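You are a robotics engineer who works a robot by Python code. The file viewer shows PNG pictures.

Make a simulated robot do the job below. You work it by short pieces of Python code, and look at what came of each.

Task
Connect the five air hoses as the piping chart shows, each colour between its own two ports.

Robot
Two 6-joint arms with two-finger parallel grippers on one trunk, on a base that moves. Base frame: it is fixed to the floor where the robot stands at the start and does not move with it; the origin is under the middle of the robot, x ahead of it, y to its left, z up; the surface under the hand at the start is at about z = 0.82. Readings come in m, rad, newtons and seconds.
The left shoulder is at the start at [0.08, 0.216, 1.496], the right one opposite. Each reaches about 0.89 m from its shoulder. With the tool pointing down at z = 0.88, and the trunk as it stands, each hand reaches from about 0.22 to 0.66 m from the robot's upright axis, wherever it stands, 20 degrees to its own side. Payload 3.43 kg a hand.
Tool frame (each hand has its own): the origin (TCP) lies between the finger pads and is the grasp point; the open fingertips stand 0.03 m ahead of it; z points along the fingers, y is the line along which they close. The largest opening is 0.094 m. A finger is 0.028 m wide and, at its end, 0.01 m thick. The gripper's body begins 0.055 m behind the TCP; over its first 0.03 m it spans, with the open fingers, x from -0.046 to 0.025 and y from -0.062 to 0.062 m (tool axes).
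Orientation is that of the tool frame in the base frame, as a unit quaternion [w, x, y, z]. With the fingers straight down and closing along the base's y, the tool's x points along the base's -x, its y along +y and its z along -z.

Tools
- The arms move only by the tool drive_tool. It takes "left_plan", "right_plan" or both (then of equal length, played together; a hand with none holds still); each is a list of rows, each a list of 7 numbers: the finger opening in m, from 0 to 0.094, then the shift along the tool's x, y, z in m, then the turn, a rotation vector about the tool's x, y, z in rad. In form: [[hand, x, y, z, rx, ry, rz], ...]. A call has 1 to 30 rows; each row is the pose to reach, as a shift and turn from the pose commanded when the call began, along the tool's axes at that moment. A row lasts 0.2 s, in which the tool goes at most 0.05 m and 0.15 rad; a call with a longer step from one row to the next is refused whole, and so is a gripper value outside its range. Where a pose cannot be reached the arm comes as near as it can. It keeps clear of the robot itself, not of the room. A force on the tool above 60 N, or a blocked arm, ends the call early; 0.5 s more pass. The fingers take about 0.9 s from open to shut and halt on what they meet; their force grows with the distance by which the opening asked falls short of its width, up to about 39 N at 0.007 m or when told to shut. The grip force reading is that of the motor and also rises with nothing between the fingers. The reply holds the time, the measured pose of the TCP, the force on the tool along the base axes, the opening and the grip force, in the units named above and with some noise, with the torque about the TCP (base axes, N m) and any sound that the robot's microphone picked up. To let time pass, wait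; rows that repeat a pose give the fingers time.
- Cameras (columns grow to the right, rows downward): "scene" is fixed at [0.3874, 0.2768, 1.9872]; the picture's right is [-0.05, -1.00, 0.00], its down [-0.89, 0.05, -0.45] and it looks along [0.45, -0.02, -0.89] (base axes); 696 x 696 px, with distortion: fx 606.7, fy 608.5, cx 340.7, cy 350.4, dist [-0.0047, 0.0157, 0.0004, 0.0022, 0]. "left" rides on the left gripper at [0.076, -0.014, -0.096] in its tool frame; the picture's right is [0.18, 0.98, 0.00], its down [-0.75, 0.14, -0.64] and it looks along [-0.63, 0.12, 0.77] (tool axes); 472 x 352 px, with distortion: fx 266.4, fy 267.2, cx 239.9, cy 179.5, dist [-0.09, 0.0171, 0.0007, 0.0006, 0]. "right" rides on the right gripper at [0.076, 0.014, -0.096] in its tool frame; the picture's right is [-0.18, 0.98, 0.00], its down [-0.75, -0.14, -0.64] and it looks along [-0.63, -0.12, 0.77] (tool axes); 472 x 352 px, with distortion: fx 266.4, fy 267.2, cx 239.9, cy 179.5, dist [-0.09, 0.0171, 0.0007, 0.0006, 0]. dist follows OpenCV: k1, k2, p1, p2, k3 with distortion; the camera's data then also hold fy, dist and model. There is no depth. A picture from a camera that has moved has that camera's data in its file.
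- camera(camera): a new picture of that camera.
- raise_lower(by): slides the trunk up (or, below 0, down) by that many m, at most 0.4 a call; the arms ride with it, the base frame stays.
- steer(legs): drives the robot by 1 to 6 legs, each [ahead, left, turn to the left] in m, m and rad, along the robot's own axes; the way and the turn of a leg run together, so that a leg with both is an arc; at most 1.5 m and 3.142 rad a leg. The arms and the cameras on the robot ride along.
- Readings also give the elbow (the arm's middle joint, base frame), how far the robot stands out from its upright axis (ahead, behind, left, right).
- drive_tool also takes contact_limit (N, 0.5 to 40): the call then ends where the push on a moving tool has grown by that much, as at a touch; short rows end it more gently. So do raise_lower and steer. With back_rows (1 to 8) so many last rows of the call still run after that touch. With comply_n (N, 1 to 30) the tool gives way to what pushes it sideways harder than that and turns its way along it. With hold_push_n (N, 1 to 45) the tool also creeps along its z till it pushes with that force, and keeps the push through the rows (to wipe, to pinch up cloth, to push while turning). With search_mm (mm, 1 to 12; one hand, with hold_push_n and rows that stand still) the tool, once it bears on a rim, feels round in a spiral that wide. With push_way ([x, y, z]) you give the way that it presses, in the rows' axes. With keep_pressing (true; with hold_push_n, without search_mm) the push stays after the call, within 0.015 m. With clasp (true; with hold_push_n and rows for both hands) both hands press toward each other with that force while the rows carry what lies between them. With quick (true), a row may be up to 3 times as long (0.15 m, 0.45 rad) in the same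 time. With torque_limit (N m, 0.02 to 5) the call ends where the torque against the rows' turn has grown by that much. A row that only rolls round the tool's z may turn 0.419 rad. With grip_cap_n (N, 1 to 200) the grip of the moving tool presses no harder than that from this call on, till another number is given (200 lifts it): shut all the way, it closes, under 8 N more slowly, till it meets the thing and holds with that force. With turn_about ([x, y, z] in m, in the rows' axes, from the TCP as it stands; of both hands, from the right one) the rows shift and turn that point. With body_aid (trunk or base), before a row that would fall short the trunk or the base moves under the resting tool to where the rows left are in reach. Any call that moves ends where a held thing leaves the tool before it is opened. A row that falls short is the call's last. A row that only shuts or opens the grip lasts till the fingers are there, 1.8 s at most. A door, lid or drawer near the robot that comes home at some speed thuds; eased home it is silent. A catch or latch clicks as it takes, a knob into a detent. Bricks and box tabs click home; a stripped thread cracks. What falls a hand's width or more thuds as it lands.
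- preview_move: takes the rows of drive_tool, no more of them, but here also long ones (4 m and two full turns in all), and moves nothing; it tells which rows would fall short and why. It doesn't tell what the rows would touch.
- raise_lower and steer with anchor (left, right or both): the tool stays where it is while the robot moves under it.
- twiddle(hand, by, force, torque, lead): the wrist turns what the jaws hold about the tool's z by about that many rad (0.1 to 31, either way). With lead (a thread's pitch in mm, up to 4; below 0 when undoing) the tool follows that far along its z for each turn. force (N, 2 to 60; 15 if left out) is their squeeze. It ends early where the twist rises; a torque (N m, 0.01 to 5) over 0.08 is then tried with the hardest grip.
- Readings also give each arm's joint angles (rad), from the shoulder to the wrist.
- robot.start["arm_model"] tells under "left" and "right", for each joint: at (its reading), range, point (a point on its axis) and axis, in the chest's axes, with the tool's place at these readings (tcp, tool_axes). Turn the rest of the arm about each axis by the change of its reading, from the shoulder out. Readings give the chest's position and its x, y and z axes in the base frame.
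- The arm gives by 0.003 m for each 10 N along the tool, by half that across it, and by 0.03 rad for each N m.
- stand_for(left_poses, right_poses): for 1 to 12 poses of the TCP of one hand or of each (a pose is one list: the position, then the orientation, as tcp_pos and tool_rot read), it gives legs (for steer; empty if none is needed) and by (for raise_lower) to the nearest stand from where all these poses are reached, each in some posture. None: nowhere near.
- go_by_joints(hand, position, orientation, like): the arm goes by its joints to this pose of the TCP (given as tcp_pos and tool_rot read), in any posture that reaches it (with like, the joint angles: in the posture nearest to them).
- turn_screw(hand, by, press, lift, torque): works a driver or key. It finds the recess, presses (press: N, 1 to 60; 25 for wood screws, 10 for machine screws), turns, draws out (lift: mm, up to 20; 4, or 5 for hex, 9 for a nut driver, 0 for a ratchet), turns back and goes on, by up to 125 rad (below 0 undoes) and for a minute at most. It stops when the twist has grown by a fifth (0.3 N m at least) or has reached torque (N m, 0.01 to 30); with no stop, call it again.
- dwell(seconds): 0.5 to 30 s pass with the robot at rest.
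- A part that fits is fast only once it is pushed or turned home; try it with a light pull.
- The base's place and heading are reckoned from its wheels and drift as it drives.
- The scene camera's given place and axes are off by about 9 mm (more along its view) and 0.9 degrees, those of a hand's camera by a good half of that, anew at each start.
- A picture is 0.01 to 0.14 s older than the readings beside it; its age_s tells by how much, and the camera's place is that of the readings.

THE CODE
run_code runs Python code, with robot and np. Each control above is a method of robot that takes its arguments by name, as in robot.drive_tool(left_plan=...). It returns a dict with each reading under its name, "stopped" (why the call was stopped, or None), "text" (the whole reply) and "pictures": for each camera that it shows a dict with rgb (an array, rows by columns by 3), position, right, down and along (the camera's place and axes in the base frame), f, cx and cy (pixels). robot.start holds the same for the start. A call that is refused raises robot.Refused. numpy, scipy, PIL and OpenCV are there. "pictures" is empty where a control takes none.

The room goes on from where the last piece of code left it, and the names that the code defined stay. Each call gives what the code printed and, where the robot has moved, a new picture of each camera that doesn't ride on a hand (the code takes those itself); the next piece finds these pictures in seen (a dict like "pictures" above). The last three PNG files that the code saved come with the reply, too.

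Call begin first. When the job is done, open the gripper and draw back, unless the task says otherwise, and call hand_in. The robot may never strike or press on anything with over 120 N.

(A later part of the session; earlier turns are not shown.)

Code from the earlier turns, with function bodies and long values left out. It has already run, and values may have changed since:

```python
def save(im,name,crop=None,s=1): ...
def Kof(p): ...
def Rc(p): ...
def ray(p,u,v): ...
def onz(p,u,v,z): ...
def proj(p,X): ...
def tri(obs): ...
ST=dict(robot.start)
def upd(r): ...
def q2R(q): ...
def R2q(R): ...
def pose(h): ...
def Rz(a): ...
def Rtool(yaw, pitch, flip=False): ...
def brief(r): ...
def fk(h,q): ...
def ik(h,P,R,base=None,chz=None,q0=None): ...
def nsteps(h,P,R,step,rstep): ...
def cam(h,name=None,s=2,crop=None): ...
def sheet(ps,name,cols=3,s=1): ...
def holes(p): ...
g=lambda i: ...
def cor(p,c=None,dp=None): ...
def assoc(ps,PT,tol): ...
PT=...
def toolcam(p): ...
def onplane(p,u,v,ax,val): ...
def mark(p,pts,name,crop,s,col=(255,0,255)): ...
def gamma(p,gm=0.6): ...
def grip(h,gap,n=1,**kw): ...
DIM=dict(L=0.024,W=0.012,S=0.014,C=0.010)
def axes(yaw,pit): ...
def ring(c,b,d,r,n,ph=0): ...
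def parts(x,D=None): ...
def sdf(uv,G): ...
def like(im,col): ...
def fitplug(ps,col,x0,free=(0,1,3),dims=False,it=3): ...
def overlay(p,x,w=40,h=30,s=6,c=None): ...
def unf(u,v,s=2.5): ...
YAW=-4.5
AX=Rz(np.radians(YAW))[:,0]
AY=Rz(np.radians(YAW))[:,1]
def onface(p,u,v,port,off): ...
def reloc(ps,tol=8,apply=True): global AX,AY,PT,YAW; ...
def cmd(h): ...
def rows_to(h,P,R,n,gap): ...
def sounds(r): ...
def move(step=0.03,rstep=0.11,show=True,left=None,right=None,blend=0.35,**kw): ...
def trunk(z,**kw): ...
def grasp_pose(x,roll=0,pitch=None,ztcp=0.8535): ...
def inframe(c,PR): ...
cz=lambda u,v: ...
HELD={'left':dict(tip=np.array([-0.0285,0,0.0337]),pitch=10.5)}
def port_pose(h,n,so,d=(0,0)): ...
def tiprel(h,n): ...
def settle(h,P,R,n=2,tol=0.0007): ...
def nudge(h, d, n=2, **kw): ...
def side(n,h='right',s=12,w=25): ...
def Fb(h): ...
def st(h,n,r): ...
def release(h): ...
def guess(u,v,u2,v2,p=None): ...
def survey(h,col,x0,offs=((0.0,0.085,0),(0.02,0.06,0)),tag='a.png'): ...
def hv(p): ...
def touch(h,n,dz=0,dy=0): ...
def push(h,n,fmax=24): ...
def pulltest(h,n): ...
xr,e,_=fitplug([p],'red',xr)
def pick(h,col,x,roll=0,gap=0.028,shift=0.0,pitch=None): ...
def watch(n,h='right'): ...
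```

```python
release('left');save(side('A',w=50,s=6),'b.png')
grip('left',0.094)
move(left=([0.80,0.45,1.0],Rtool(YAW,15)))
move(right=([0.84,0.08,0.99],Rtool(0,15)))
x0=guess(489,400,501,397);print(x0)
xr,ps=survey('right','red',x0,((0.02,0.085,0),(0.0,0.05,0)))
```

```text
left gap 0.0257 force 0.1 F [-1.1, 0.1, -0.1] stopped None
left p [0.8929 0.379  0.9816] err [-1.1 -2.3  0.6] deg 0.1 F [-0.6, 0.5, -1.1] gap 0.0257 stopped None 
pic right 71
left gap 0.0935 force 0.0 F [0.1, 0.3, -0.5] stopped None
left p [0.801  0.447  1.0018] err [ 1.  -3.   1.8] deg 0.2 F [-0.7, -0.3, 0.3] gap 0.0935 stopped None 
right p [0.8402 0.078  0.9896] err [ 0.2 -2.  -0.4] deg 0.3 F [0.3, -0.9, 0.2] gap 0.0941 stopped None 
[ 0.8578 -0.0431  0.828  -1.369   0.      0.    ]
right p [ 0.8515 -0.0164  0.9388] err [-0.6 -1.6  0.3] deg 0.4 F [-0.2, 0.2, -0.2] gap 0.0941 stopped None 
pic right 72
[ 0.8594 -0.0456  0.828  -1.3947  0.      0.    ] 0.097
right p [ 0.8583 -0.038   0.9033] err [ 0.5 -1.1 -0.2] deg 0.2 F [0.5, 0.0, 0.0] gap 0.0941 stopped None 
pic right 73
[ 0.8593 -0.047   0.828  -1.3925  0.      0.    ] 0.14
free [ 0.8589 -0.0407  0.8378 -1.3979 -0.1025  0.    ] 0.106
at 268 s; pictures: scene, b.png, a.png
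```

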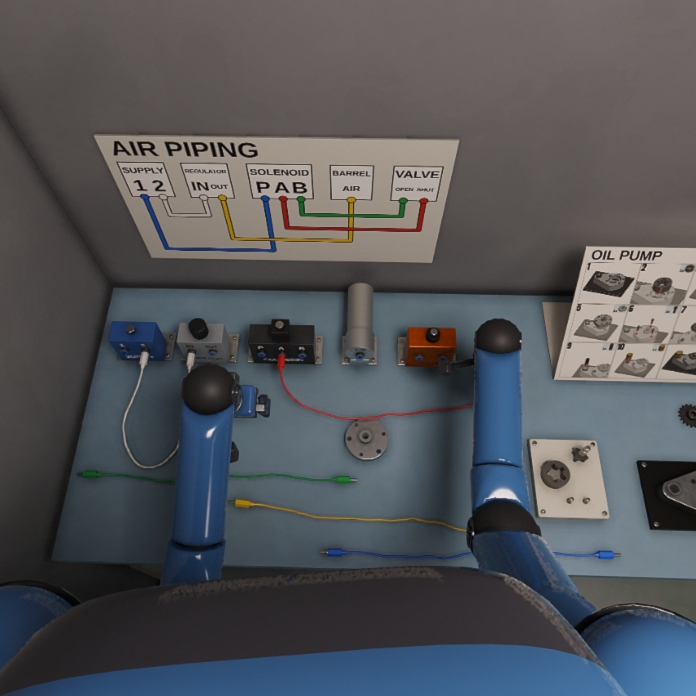

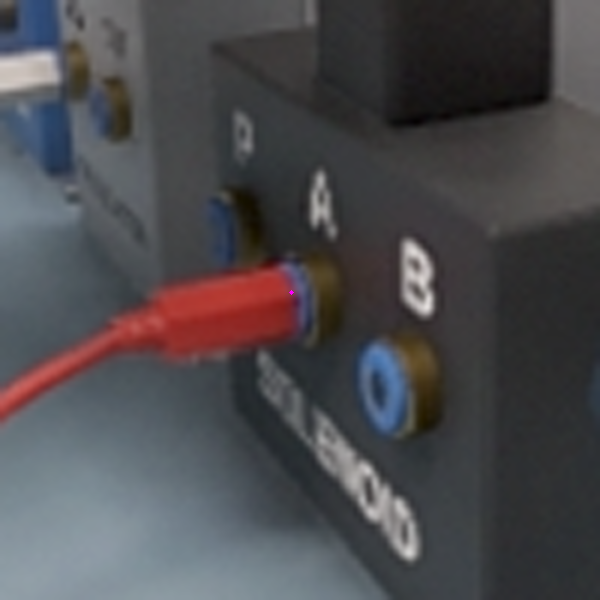

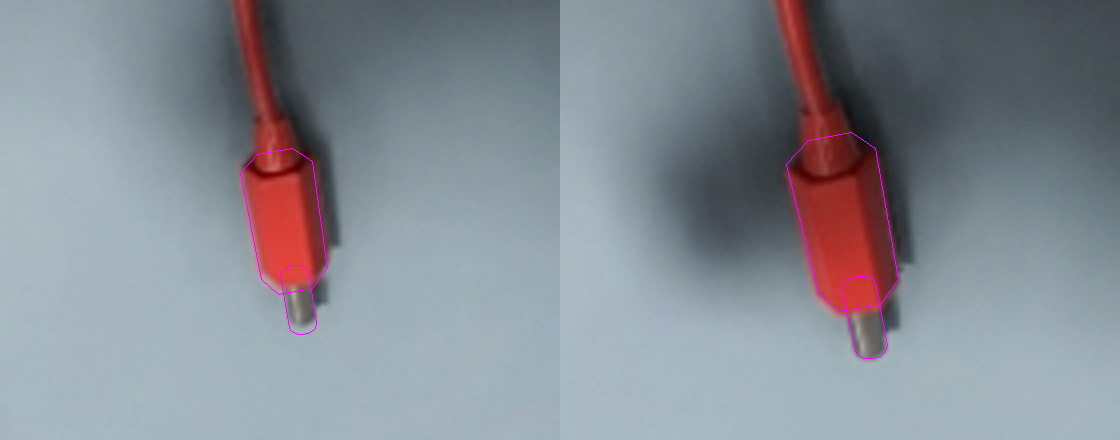

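```python
pick('right','red',xr,gap=0.032)
```

```text
right gap 0.0324 force 0.1 F [-0.6, -0.5, 0.2] stopped None
right p [ 0.8569 -0.0345  0.8708] err [-0.1 -0.1 -0.2] deg 0.4 F [-0.3, 0.1, 0.7] gap 0.0324 stopped None 
pic right 74
refit [ 0.8603 -0.045   0.828  -1.3921  0.      0.    ] 0.09824361277692586
right p [ 0.8584 -0.0348  0.8533] err [-0.3  1.   0.3] deg 0.4 F [0.0, -0.1, 1.1] gap 0.0324 stopped None 
pic right 75
right gap 0.0131 force 38.5 F [0.4, -0.1, -0.7] stopped None
closed at [ 0.8587 -0.0348  0.8529] [0.2, -0.3, 0.0]
pred [-0.0319 -0.0002  0.0315] [-0.9846 -0.0043  0.175 ]
right p [ 0.8591 -0.036   0.8721] err [ 0.4 -1.2 -0.8] deg 0.4 F [0.8, -0.6, -1.0] gap 0.0131 stopped None 
pic right 76
{'tip': array([-0.0319,  0.    ,  0.0315]), 'pitch': np.float64(10.077680399143318)}
at 276 s; pictures: scene, a.png
```

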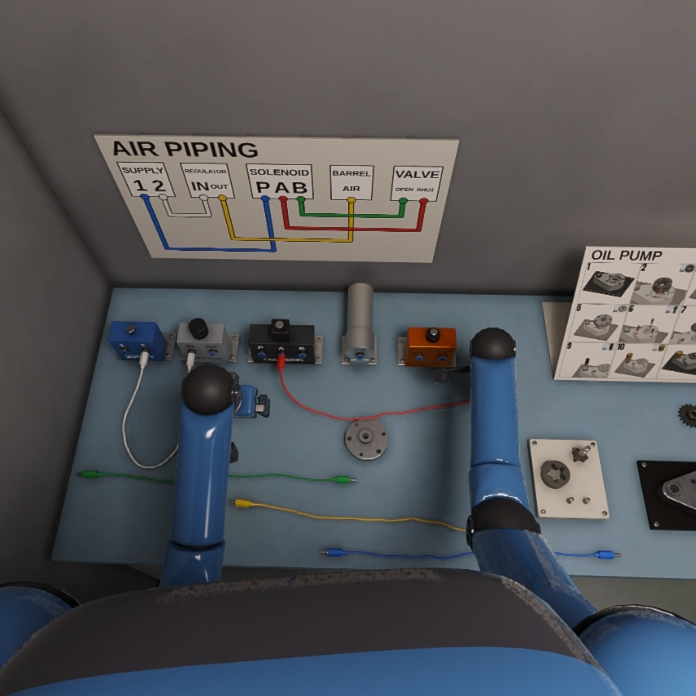

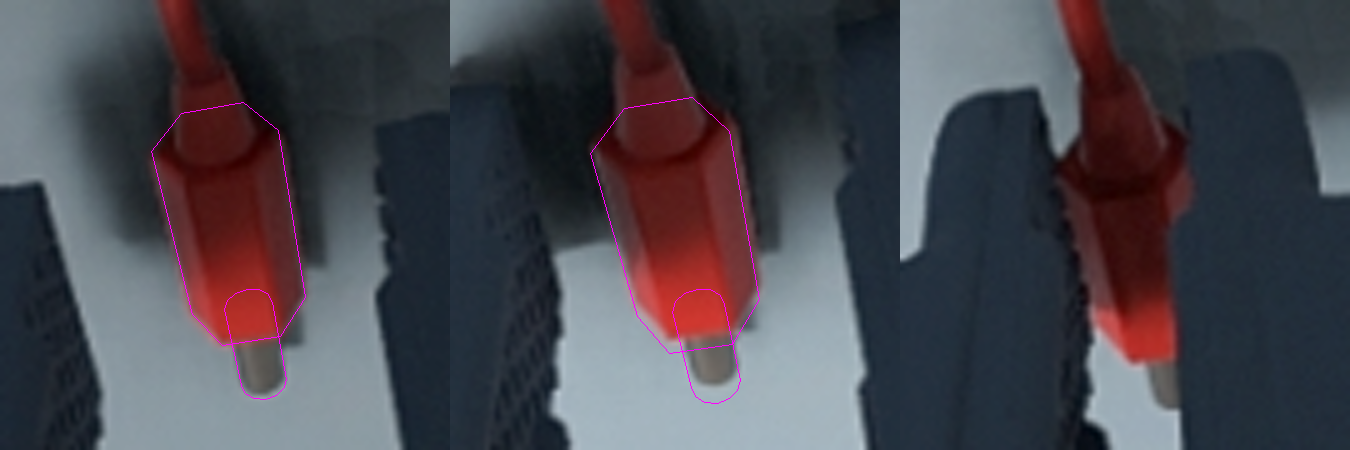

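```python
move(right=([0.86,0.0,0.915],Rtool(-55,10)),step=0.015)
move(right=([0.865,0.05,0.915],Rtool(YAW,10)),step=0.015)
move(left=([0.84,0.32,1.0],Rtool(-70,25)))
watch('SHUT','left')
move(right=port_pose('right','SHUT',0.02,(-0.0005,0.001)),step=0.008)
move(right=port_pose('right','SHUT',0.006,(-0.0005,0.001)),step=0.004);print(tiprel('right','SHUT'))
save(side('SHUT','left',w=40,s=10),'b.png');p=cam('right','a.png')
p['holes']=holes(p);print([(n,proj(cor(p),PT[n])[0].round(1)) for n in('OPEN','AIR')],[np.round(h,1) for h in p['holes'] if h[2]>20])
```

```text
right p [0.8588 0.0013 0.9164] err [-1.2  1.3  1.4] deg 0.5 F [-1.0, -0.2, -0.2] gap 0.0131 stopped None 
right p [0.8646 0.0495 0.9155] err [-0.4 -0.5  0.5] deg 0.3 F [0.2, -0.6, -0.3] gap 0.0131 stopped None 
left p [0.8422 0.3194 0.9989] err [ 2.2 -0.6 -1.1] deg 0.4 F [0.5, -0.4, 0.2] gap 0.0935 stopped None 
left p [0.8702 0.2118 0.9541] err [ 0.5 -0.7  0.1] deg 0.3 F [0.2, -0.4, 0.6] gap 0.0935 stopped None 
right p [0.8752 0.0511 0.9105] err [0.1 0.  2.1] deg 0.3 F [-0.2, 0.0, 0.1] gap 0.0131 stopped None 
right p [0.889  0.0503 0.9073] err [-0.1  0.3 -1.1] deg 0.3 F [-0.4, 0.2, -0.2] gap 0.0131 stopped None 
[-6.0261 -0.2807  0.0085]
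pic left 77
pic right 78
[('OPEN', array([336.6, 178.9])), ('AIR', array([535.9, 150.9]))] []
at 286 s; pictures: scene, b.png, a.png
```

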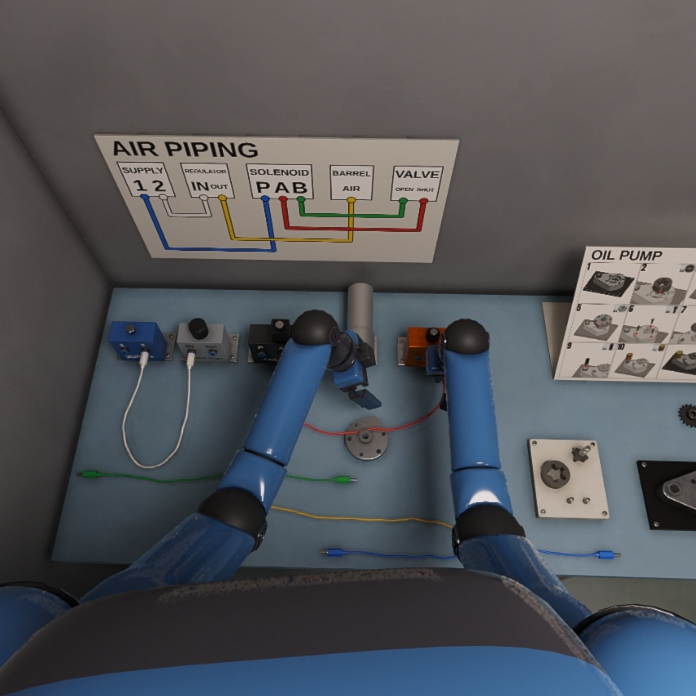

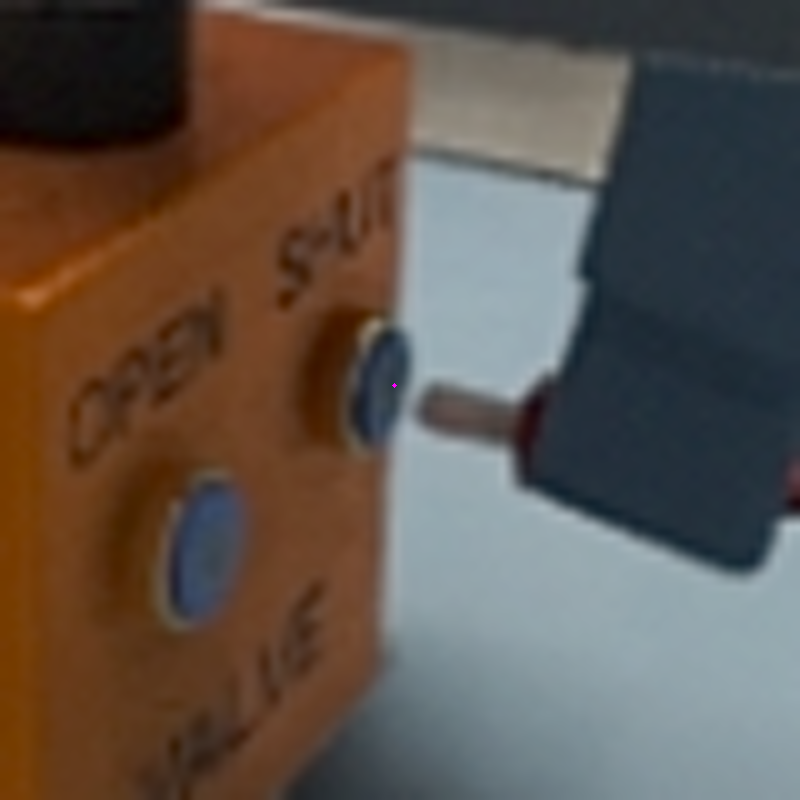

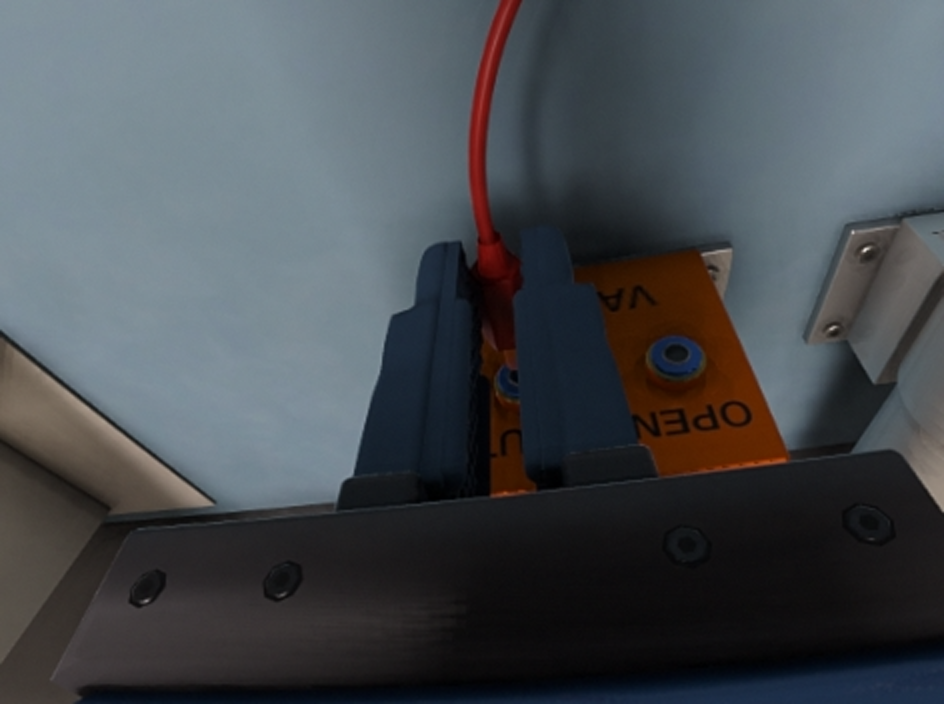

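```python
d=touch('right','SHUT',dz=0.001,dy=0)
if push('right','SHUT'): print('holds',pulltest('right','SHUT'))
save(side('SHUT','left',w=40,s=10),'b.png')
```

```text
[-2.1 -0.9  2.8] [ 0.4  0.  -0.5] [-0.02, 0.05, 0.02] 0.0131  
[2.  0.6 2.2] [-0.6  0.4 -0.4] [0.0, 0.04, 0.02] 0.0131 stopped in row 8 (right hand): the force on the tool changed by as much as was asked; the commanded pose now lies on the row's line, as far along as the tool got 
[2.1 0.5 2.3] [-4.1  1.4  1.1] [0.04, 0.09, 0.05] 0.0131  
[3.2 0.7 2.2] [-6.3  2.3  1.5] [0.04, 0.11, 0.07] 0.0131  
[5.6 0.4 1.8] [-5.8  1.9  1.5] [0.05, 0.1, 0.08] 0.0131  
[6.  0.4 1.8] [-7.3  1.2  0.2] [0.1, 0.13, 0.09] 0.0131  
[ 6.6 -0.2  1.8] [-10.9  -0.1   2.6] [0.02, 0.24, 0.01] 0.0131  
[8.9 0.3 1.2] [-12.4   1.9   2.4] [0.06, 0.31, 0.08] 0.0131  
[8.3 0.2 0.8] [-15.4   1.5   2.5] [0.04, 0.32, 0.01] 0.0131  
[11.9  0.3  0.2] [-13.3   0.7   2.2] [0.08, 0.27, 0.05] 0.0131  ['heard: snap']
[11.9  0.3  0.1] [-16.4   1.8   0.7] [0.05, 0.22, 0.06] 0.0131  
pull: [10.9 -0.6  1. ] [ 5.4  3.1 -3. ] [0.07, -0.06, 0.09] 0.0131  
[11.  -0.6  1. ] [-0.6  2.7 -1.1] [0.06, 0.04, 0.06] 0.0131  
holds True
pic left 79
at 298 s; pictures: scene, b.png
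```

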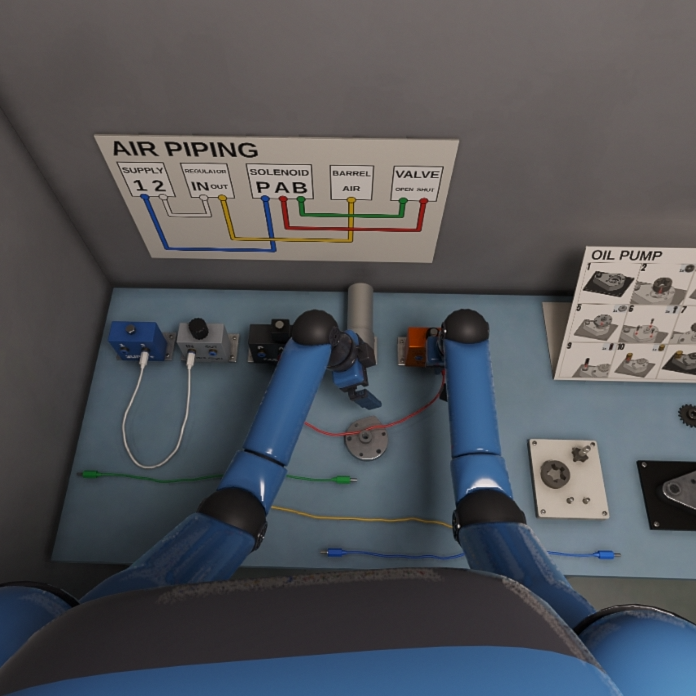

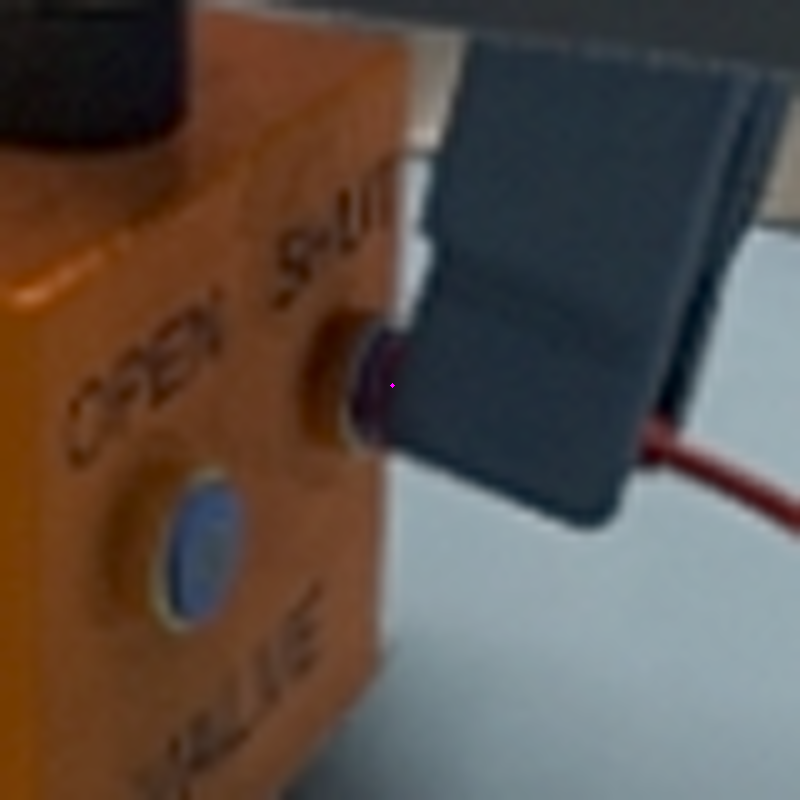

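```python
release('right');save(side('SHUT','left',w=50,s=6),'b.png')
grip('right',0.094)
move(left=([0.84,0.36,1.01],Rtool(-60,20)))
move(left=([0.78,0.55,1.02],Rtool(YAW,15)))
x0=guess(343,480,355,480);print(x0)
print(ik('right',*grasp_pose(x0)))
move(right=([0.76,0.18,0.98],Rtool(-50,12)))
xg,ps=survey('right','green',x0,((0.02,0.085,0),(0.0,0.05,0)))
```

```text
right gap 0.0264 force 0.0 F [0.3, 0.1, 0.6] stopped None
right p [0.8663 0.0505 0.9802] err [-1.4  0.3  1.1] deg 0.1 F [-0.3, 0.8, 0.0] gap 0.0264 stopped None 
pic left 80
right gap 0.0937 force 0.1 F [0.1, 0.5, -0.1] stopped None
left p [0.8423 0.3611 1.0094] err [ 2.3  1.1 -0.6] deg 0.3 F [0.1, -0.1, 0.7] gap 0.0935 stopped None 
left p [0.779  0.5499 1.0203] err [-1.  -0.1  0.3] deg 0.2 F [-0.3, 0.3, 0.6] gap 0.0935 stopped None 
[ 0.7085  0.2652  0.828  -1.6236  0.      0.    ]
(array([-0.6652,  0.2025,  0.    ,  1.3783, -0.1419, -1.683 ,  2.1892]), np.float64(2.3032500546631418e-10), array([0.4438, 0.1369, 1.089 ]))
right p [0.7624 0.1807 0.9798] err [ 2.4  0.7 -0.2] deg 0.3 F [0.4, 0.6, 0.2] gap 0.0937 stopped None 
right p [0.7098 0.2963 0.9374] err [-0.2  2.3 -1.1] deg 0.4 F [-0.7, 0.5, -0.3] gap 0.0937 stopped None 
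pic right 81
[ 0.7098  0.2642  0.828  -1.6433  0.      0.    ] 0.088
right p [0.7104 0.272  0.9014] err [-0.1 -1.  -2.1] deg 0.1 F [0.2, -0.2, 0.5] gap 0.0937 stopped None 
pic right 82
[ 0.7098  0.2647  0.828  -1.6426  0.      0.    ] 0.098
free [ 0.7103  0.2675  0.8323 -1.6436 -0.0322  0.    ] 0.086
at 312 s; pictures: scene, b.png, a.png
```

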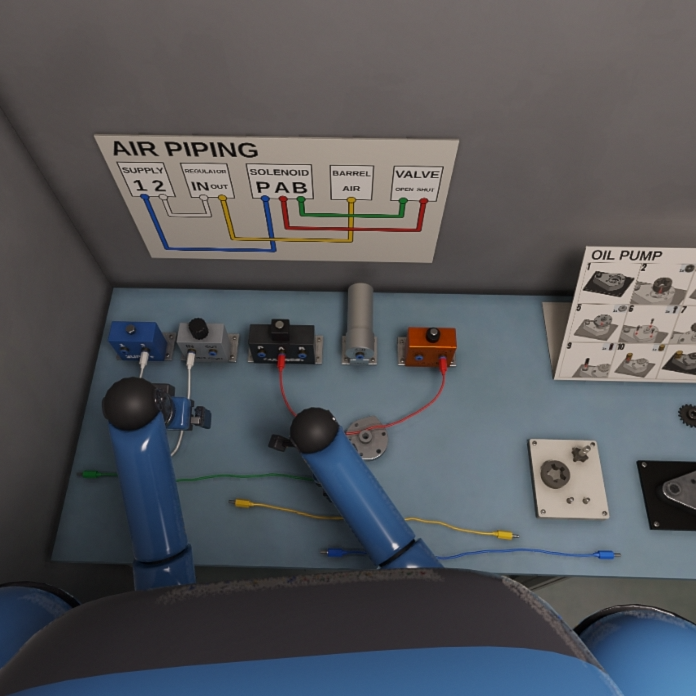

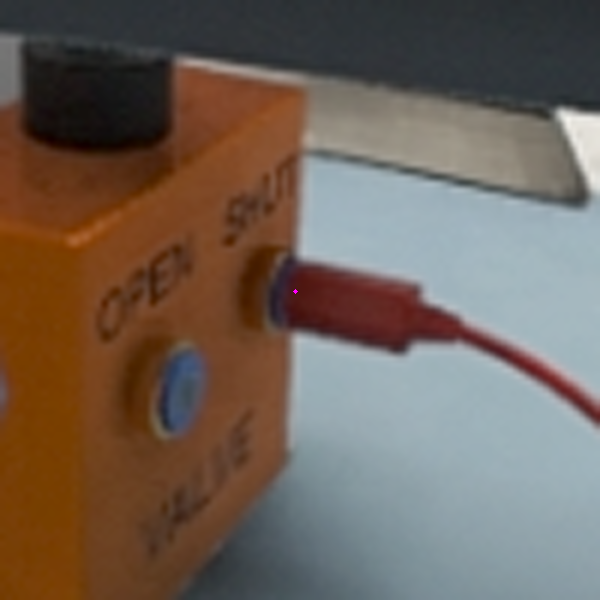

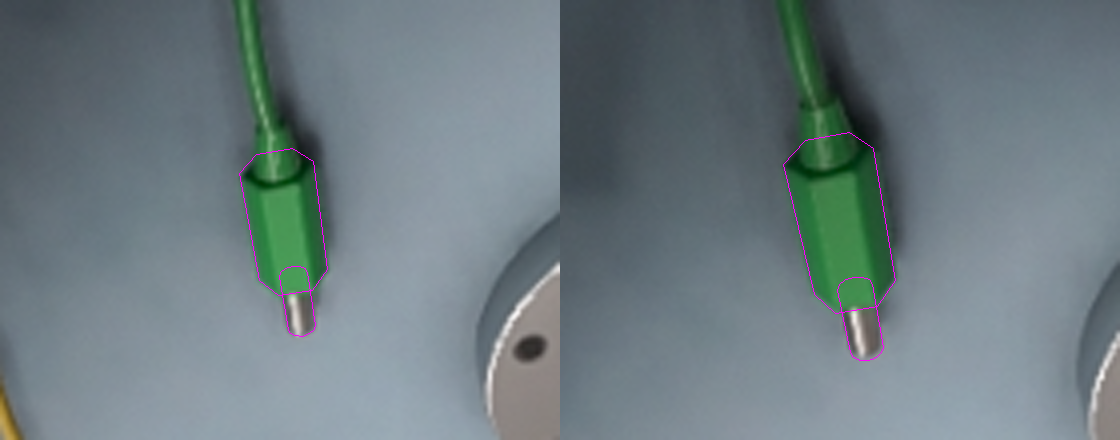

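```python
x=pick('right','green',xg,gap=0.032)
if x is not None and 0.011<ST['right_finger_gap']<0.015:
    move(right=([0.72,0.25,0.95],Rtool(-85,10)),step=0.015)
    move(right=([0.80,0.14,0.96],Rtool(-45,10)),step=0.015)
    move(right=([0.865,0.10,0.93],Rtool(YAW,10)),step=0.015)
    cam('right','b.png')
```

```text
right gap 0.0319 force 0.2 F [0.3, 0.1, 0.3] stopped None
right p [0.7099 0.2772 0.8732] err [-0.9 -0.3  2.2] deg 0.1 F [-0.4, 0.9, 0.3] gap 0.0319 stopped None 
pic right 83
refit [ 0.7104  0.2648  0.828  -1.6434  0.      0.    ] 0.07899186696758272
right p [0.7109 0.2739 0.8532] err [-0.1 -0.3  0.2] deg 0.1 F [0.8, 0.4, -0.6] gap 0.0319 stopped None 
pic right 84
right gap 0.0135 force 39.1 F [0.5, -0.1, 0.3] stopped None
closed at [0.7106 0.2736 0.8535] [0.1, 0.0, 0.4]
pred [-0.0303  0.0003  0.0318] [-0.9846 -0.0017  0.1748]
right p [0.709  0.2733 0.8736] err [-1.6 -0.3  0.1] deg 0.1 F [0.4, -0.4, -1.0] gap 0.0135 stopped None 
pic right 85
{'tip': array([-0.0303,  0.    ,  0.0318]), 'pitch': np.float64(10.064690700497469)}
right p [0.7201 0.2495 0.9511] err [ 0.1 -0.5  1.1] deg 0.3 F [-0.9, 0.5, 0.1] gap 0.0135 stopped None 
right p [0.7998 0.1397 0.9581] err [-0.2 -0.3 -1.9] deg 0.4 F [-0.5, 1.7, 0.3] gap 0.0135 stopped None 
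right p [0.8659 0.0993 0.9284] err [ 0.9 -0.7 -1.6] deg 0.4 F [-0.6, 0.2, -0.8] gap 0.0135 stopped None 
pic right 86
at 326 s; pictures: scene, a.png, b.png
```

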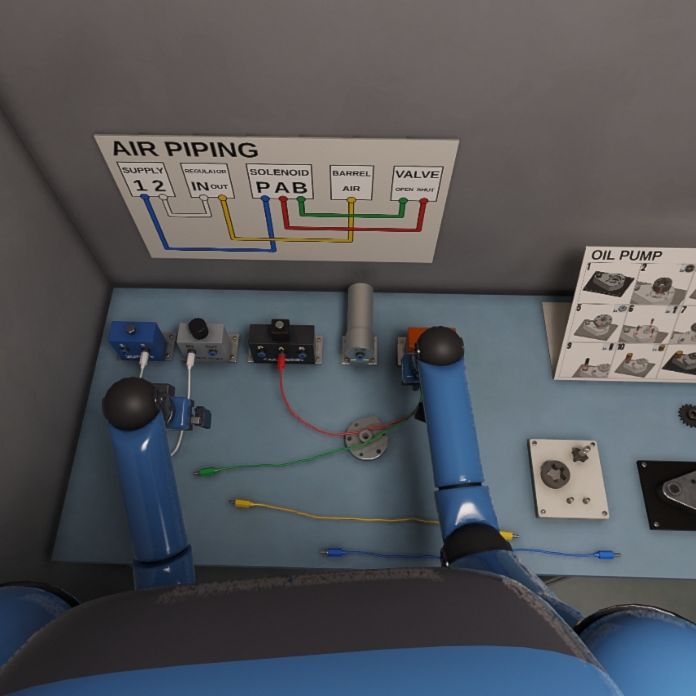

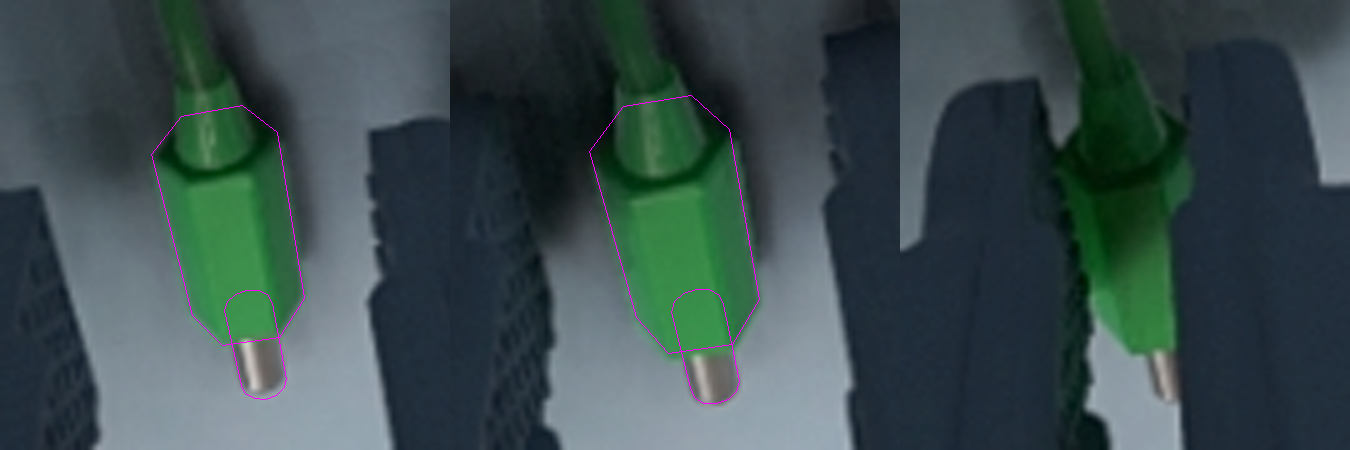

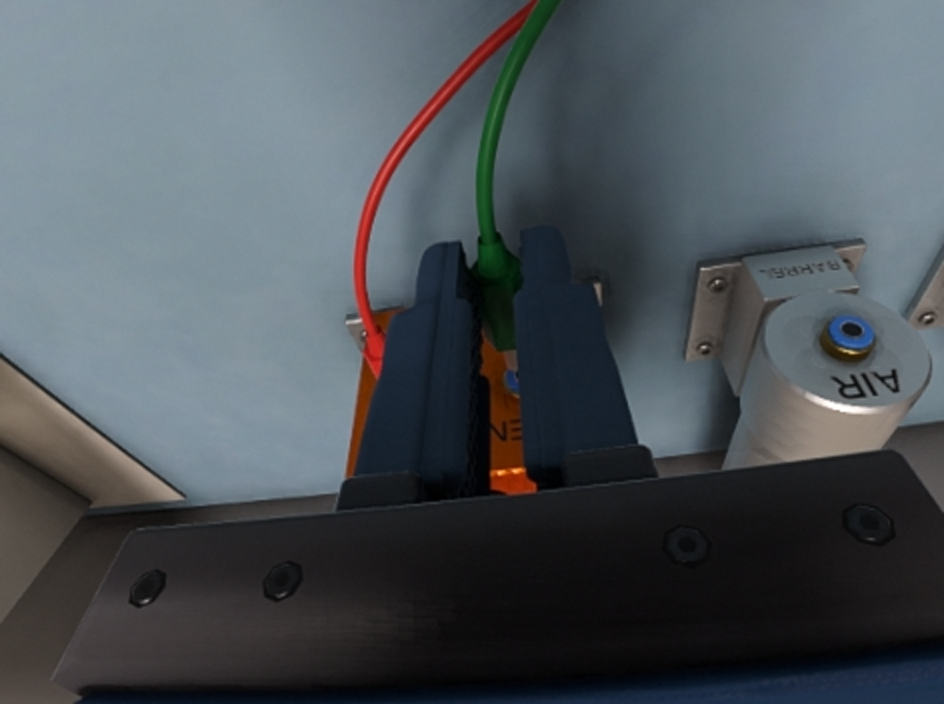

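```python
move(left=([0.84,0.38,1.0],Rtool(-70,25)))
watch('OPEN','left')
move(right=port_pose('right','OPEN',0.02,(0.0002,0.0015)),step=0.008)
move(right=port_pose('right','OPEN',0.006,(0.0002,0.0015)),step=0.004);print(tiprel('right','OPEN'))
save(side('OPEN','left',w=40,s=10),'b.png')
```

```text
left p [0.8403 0.3781 1.0003] err [ 0.3 -1.9  0.3] deg 0.1 F [-0.1, 0.4, 0.7] gap 0.0935 stopped None 
left p [0.8725 0.2586 0.9528] err [-1.  -1.7 -1.4] deg 0.2 F [0.3, 0.5, 0.1] gap 0.0935 stopped None 
right p [0.8827 0.099  0.909 ] err [ 2.2 -0.4 -0.7] deg 0.3 F [0.0, -0.5, -0.2] gap 0.0135 stopped None 
right p [0.8943 0.0982 0.9102] err [-0.1 -0.1  0.5] deg 0.3 F [-0.3, 0.3, -0.4] gap 0.0135 stopped None 
[-6.0872  0.2829  1.989 ]
pic left 87
at 332 s; pictures: scene, b.png
```

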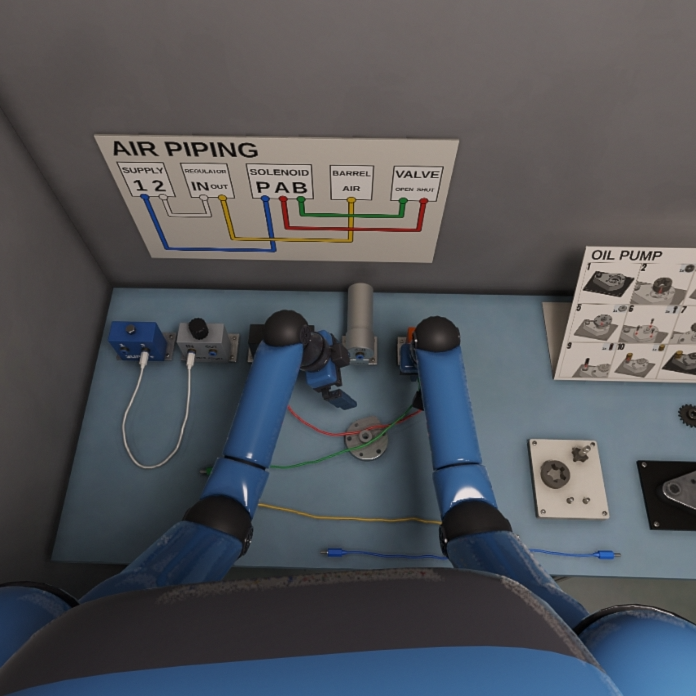

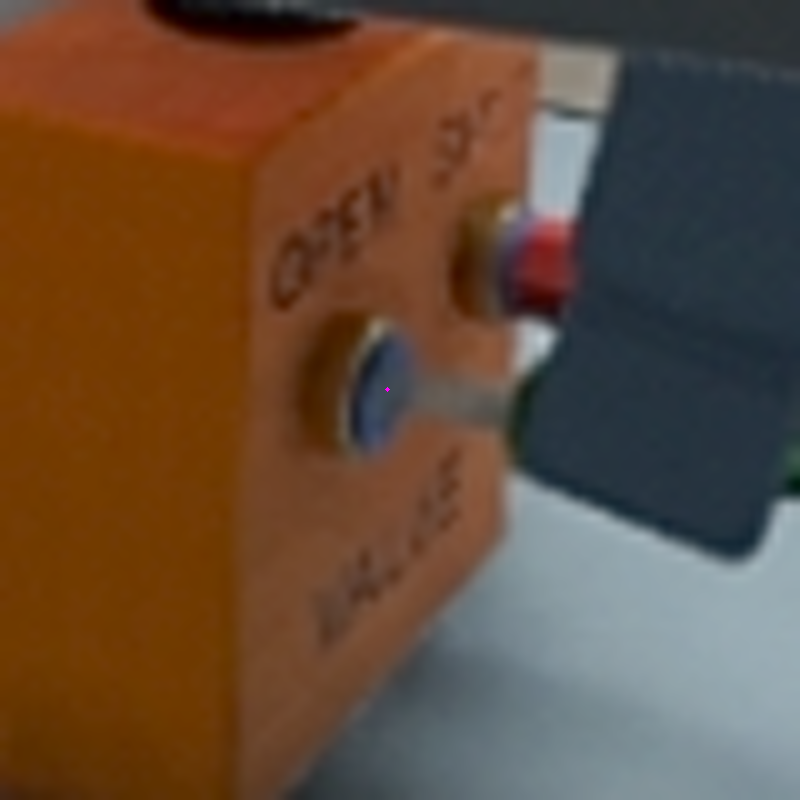

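```python
d=touch('right','OPEN',dz=-0.0003,dy=0)
if push('right','OPEN'): print('holds',pulltest('right','OPEN'))
save(side('OPEN','left',w=40,s=10),'b.png')
```

```text
[-2.7  2.   0.8] [-1.2  0.3  0.7] [0.02, 0.03, 0.04] 0.0135  
[-0.6 -0.7  1. ] [ 0.  -1.9 -1.6] [-0.06, 0.03, -0.12] 0.0135 stopped in row 6 (right hand): the force on the tool changed by as much as was asked; the commanded pose now lies on the row's line, as far along as the tool got 
[ 0.8 -0.3  0.6] [-2.2 -2.5 -1.8] [-0.08, 0.1, -0.1] 0.0135  
[ 1.3 -0.3  0.6] [-3.8 -2.5 -1.6] [-0.06, 0.13, -0.11] 0.0135  
[ 2.2 -0.4  0.2] [-6.2 -0.9  0.2] [-0.02, 0.21, -0.03] 0.0135  
[4.7 0.5 0. ] [-3.8 -2.5 -0.9] [-0.02, 0.14, -0.08] 0.0135  
[ 4.8 -0.6 -1. ] [-7.4 -2.6 -0.4] [-0.12, 0.24, -0.09] 0.0135  
[ 5.3 -0.6 -1. ] [-8.4 -1.7 -0.9] [-0.01, 0.24, -0.07] 0.0135  
[ 6.1 -0.2  0.7] [-11.1  -2.3   0.9] [-0.04, 0.28, -0.07] 0.0135  
[ 6.4  0.6 -0.6] [-15.1  -3.6  -0.3] [-0.01, 0.42, -0.13] 0.0135  
[11.8  0.2  0.8] [-11.2  -1.1  -1.8] [-0.02, 0.33, -0.05] 0.0135  ['heard: snap']
[11.8  0.2  0.9] [-15.   -0.9   1.3] [0.01, 0.27, -0.01] 0.0135  
pull: [11.   0.1  0.4] [ 5.6 -2.  -3.9] [-0.01, 0.0, 0.0] 0.0135  
[11.1  0.2  0.4] [ 1.4 -1.4 -4.1] [-0.06, 0.12, -0.02] 0.0135  
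holds True
pic left 88
at 346 s; pictures: scene, b.png
```

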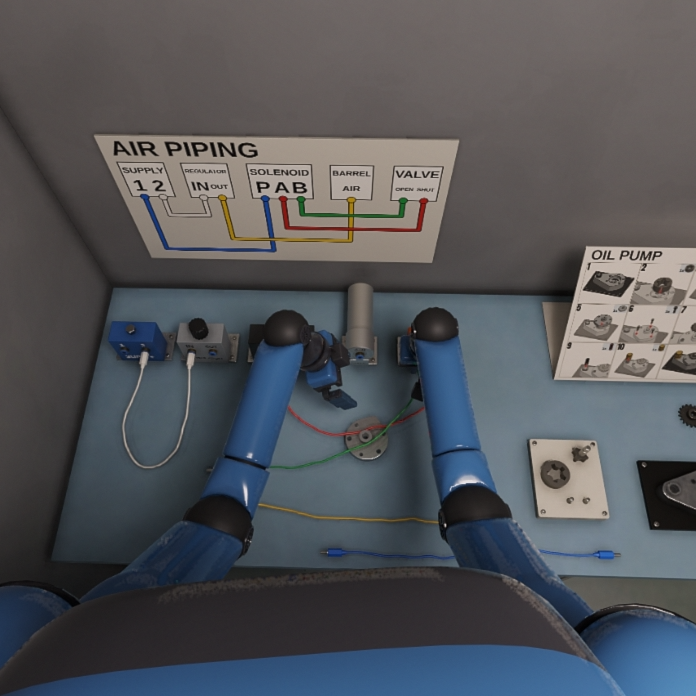

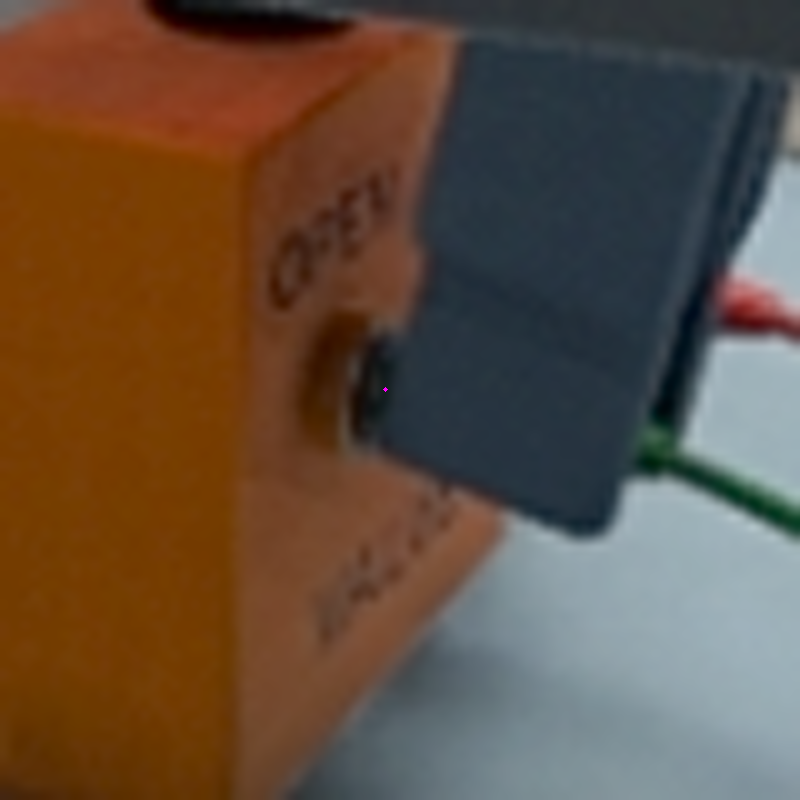

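```python
release('right');save(side('OPEN','left',w=50,s=6),'b.png')
grip('right',0.094)
move(right=([0.78,0.02,1.03],Rtool(YAW,18)),left=([0.82,0.42,1.0],Rtool(YAW,15)))
x0=guess(219,469,207,471);print(x0)
move(left=([0.76,0.48,0.98],Rtool(60,10)))
xg,ps=survey('left','green',x0,((0.02,0.085,0),(0.0,0.05,0)))
```

```text
right gap 0.0264 force 0.2 F [0.0, 0.1, -0.2] stopped None
right p [0.8711 0.0987 0.9805] err [ 0.2 -0.9  2.4] deg 0.5 F [-0.2, -0.5, 0.0] gap 0.0264 stopped None 
pic left 89
right gap 0.0937 force 0.1 F [0.0, -0.1, 0.7] stopped None
left p [0.819  0.4205 0.9988] err [-1.   0.5 -1.2] deg 0.2 F [-0.6, -0.8, -0.2] gap 0.0935 stopped None 
right p [0.7815 0.0206 1.0312] err [1.5 0.6 1.2] deg 0.5 F [-0.7, -1.4, -0.6] gap 0.0937 stopped None 
[0.7428 0.5055 0.828  1.6879 0.     0.    ]
left p [0.761  0.4787 0.9806] err [ 1.  -1.3  0.6] deg 0.3 F [-0.2, 0.2, 0.5] gap 0.0935 stopped None 
left p [0.7456 0.476  0.9392] err [-0.6 -0.8  0.7] deg 0.3 F [1.4, -0.9, -0.1] gap 0.0935 stopped None 
pic left 90
[0.7441 0.5032 0.828  1.6199 0.     0.    ] 0.12
left p [0.7438 0.493  0.9019] err [-0.7 -1.3 -1.6] deg 0.2 F [0.5, 0.3, -0.5] gap 0.0935 stopped None 
pic left 91
[0.7432 0.5024 0.828  1.6196 0.     0.    ] 0.176
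free [0.7434 0.5014 0.8294 1.6083 0.1154 0.    ] 0.172
at 361 s; pictures: scene, b.png, a.png
```

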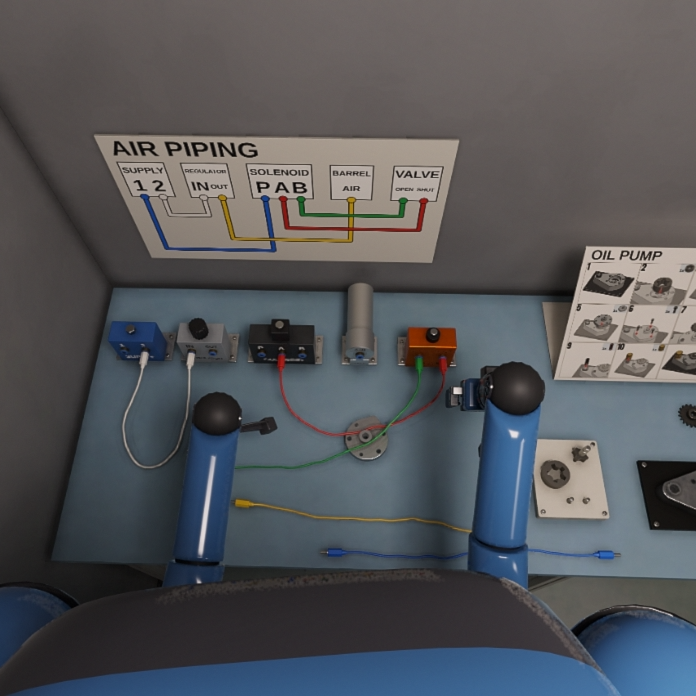

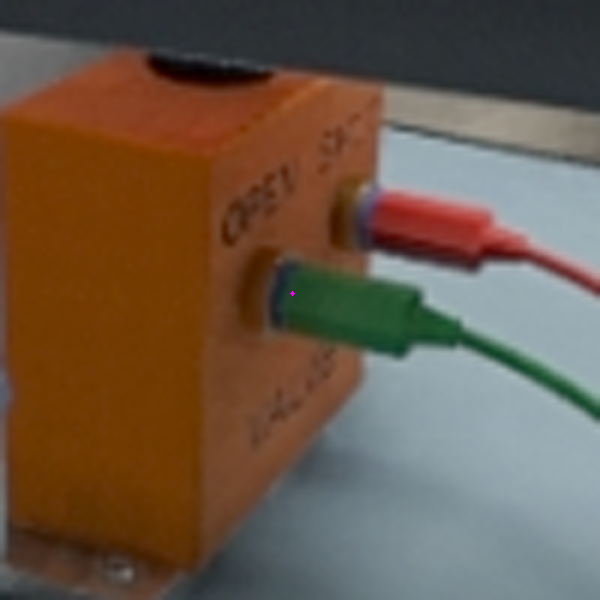

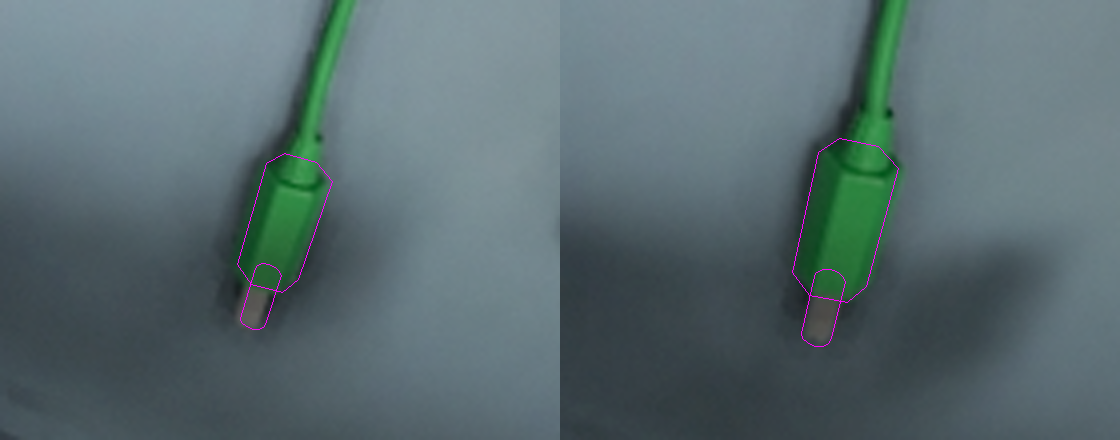

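```python
x=pick('left','green',xg,gap=0.032)
if x is not None and 0.011<ST['left_finger_gap']<0.015:
    move(left=([0.76,0.46,0.93],Rtool(80,10)),step=0.015)
    move(left=([0.82,0.385,0.945],Rtool(35,10)),step=0.015)
    move(left=([0.885,0.338,0.94],Rtool(YAW,10)),step=0.015)
    move(right=([0.82,0.08,1.01],Rtool(60,25)))
    watch('B')
    move(left=port_pose('left','B',0.02,(0.0003,0.0015)),step=0.008,contact_limit=5)
    move(left=port_pose('left','B',0.006,(0.0003,0.0015)),step=0.004);print(tiprel('left','B'))
    save(side('B',w=40,s=10),'b.png');cam('left','c.png')
```

```text
left gap 0.0321 force 0.1 F [0.0, -0.3, 1.4] stopped None
left p [0.7429 0.4884 0.8708] err [-0.9 -1.1 -0.2] deg 0.3 F [-0.1, -0.6, -1.3] gap 0.0321 stopped None 
pic left 92
refit [0.7427 0.5017 0.828  1.6063 0.     0.    ] 0.11033162463341702
left p [0.7448 0.4919 0.8541] err [ 1.7 -0.5  1.1] deg 0.1 F [-0.1, 0.8, -0.9] gap 0.0321 stopped None 
pic left 93
left gap 0.0135 force 39.4 F [-0.4, 0.4, 0.7] stopped None
closed at [0.745  0.4919 0.8538] [-0.3, -0.1, 0.9]
pred [-0.0315  0.0019  0.0322] [-0.9851  0.      0.1719]
left p [0.7464 0.493  0.8734] err [ 1.4  1.1 -0.4] deg 0.1 F [0.1, 0.0, -1.8] gap 0.0135 stopped None 
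pic left 94
{'tip': array([-0.0315,  0.    ,  0.0322]), 'pitch': np.float64(9.897130487154177)}
left p [0.7599 0.4594 0.9311] err [-0.1 -0.6  1.1] deg 0.5 F [-0.5, -0.6, 0.8] gap 0.0135 stopped None 
left p [0.8195 0.3858 0.9451] err [-0.5  0.8  0.1] deg 0.5 F [-0.3, -0.5, -0.1] gap 0.0135 stopped None 
left p [0.884  0.3382 0.9386] err [-1.   0.2 -1.4] deg 0.2 F [0.4, 0.1, -1.0] gap 0.0135 stopped None 
right p [0.8205 0.0815 1.0094] err [ 0.5  1.5 -0.6] deg 0.3 F [0.3, -0.7, 0.5] gap 0.0937 stopped None 
right p [0.866  0.1768 0.9528] err [-1.6 -2.6 -1.3] deg 0.4 F [0.3, 0.6, 1.0] gap 0.0937 stopped None 
left p [0.899  0.3373 0.9096] err [ 0.3 -0.4 -0.3] deg 0.3 F [0.4, 0.5, 0.1] gap 0.0135 stopped None 
left p [0.9121 0.3363 0.9094] err [-0.5 -0.3 -0.5] deg 0.3 F [-0.3, -0.3, -0.5] gap 0.0135 stopped None 
[-6.4148  0.1129  1.1223]
pic right 95
pic left 96
at 381 s; pictures: scene, a.png, b.png, c.png
```

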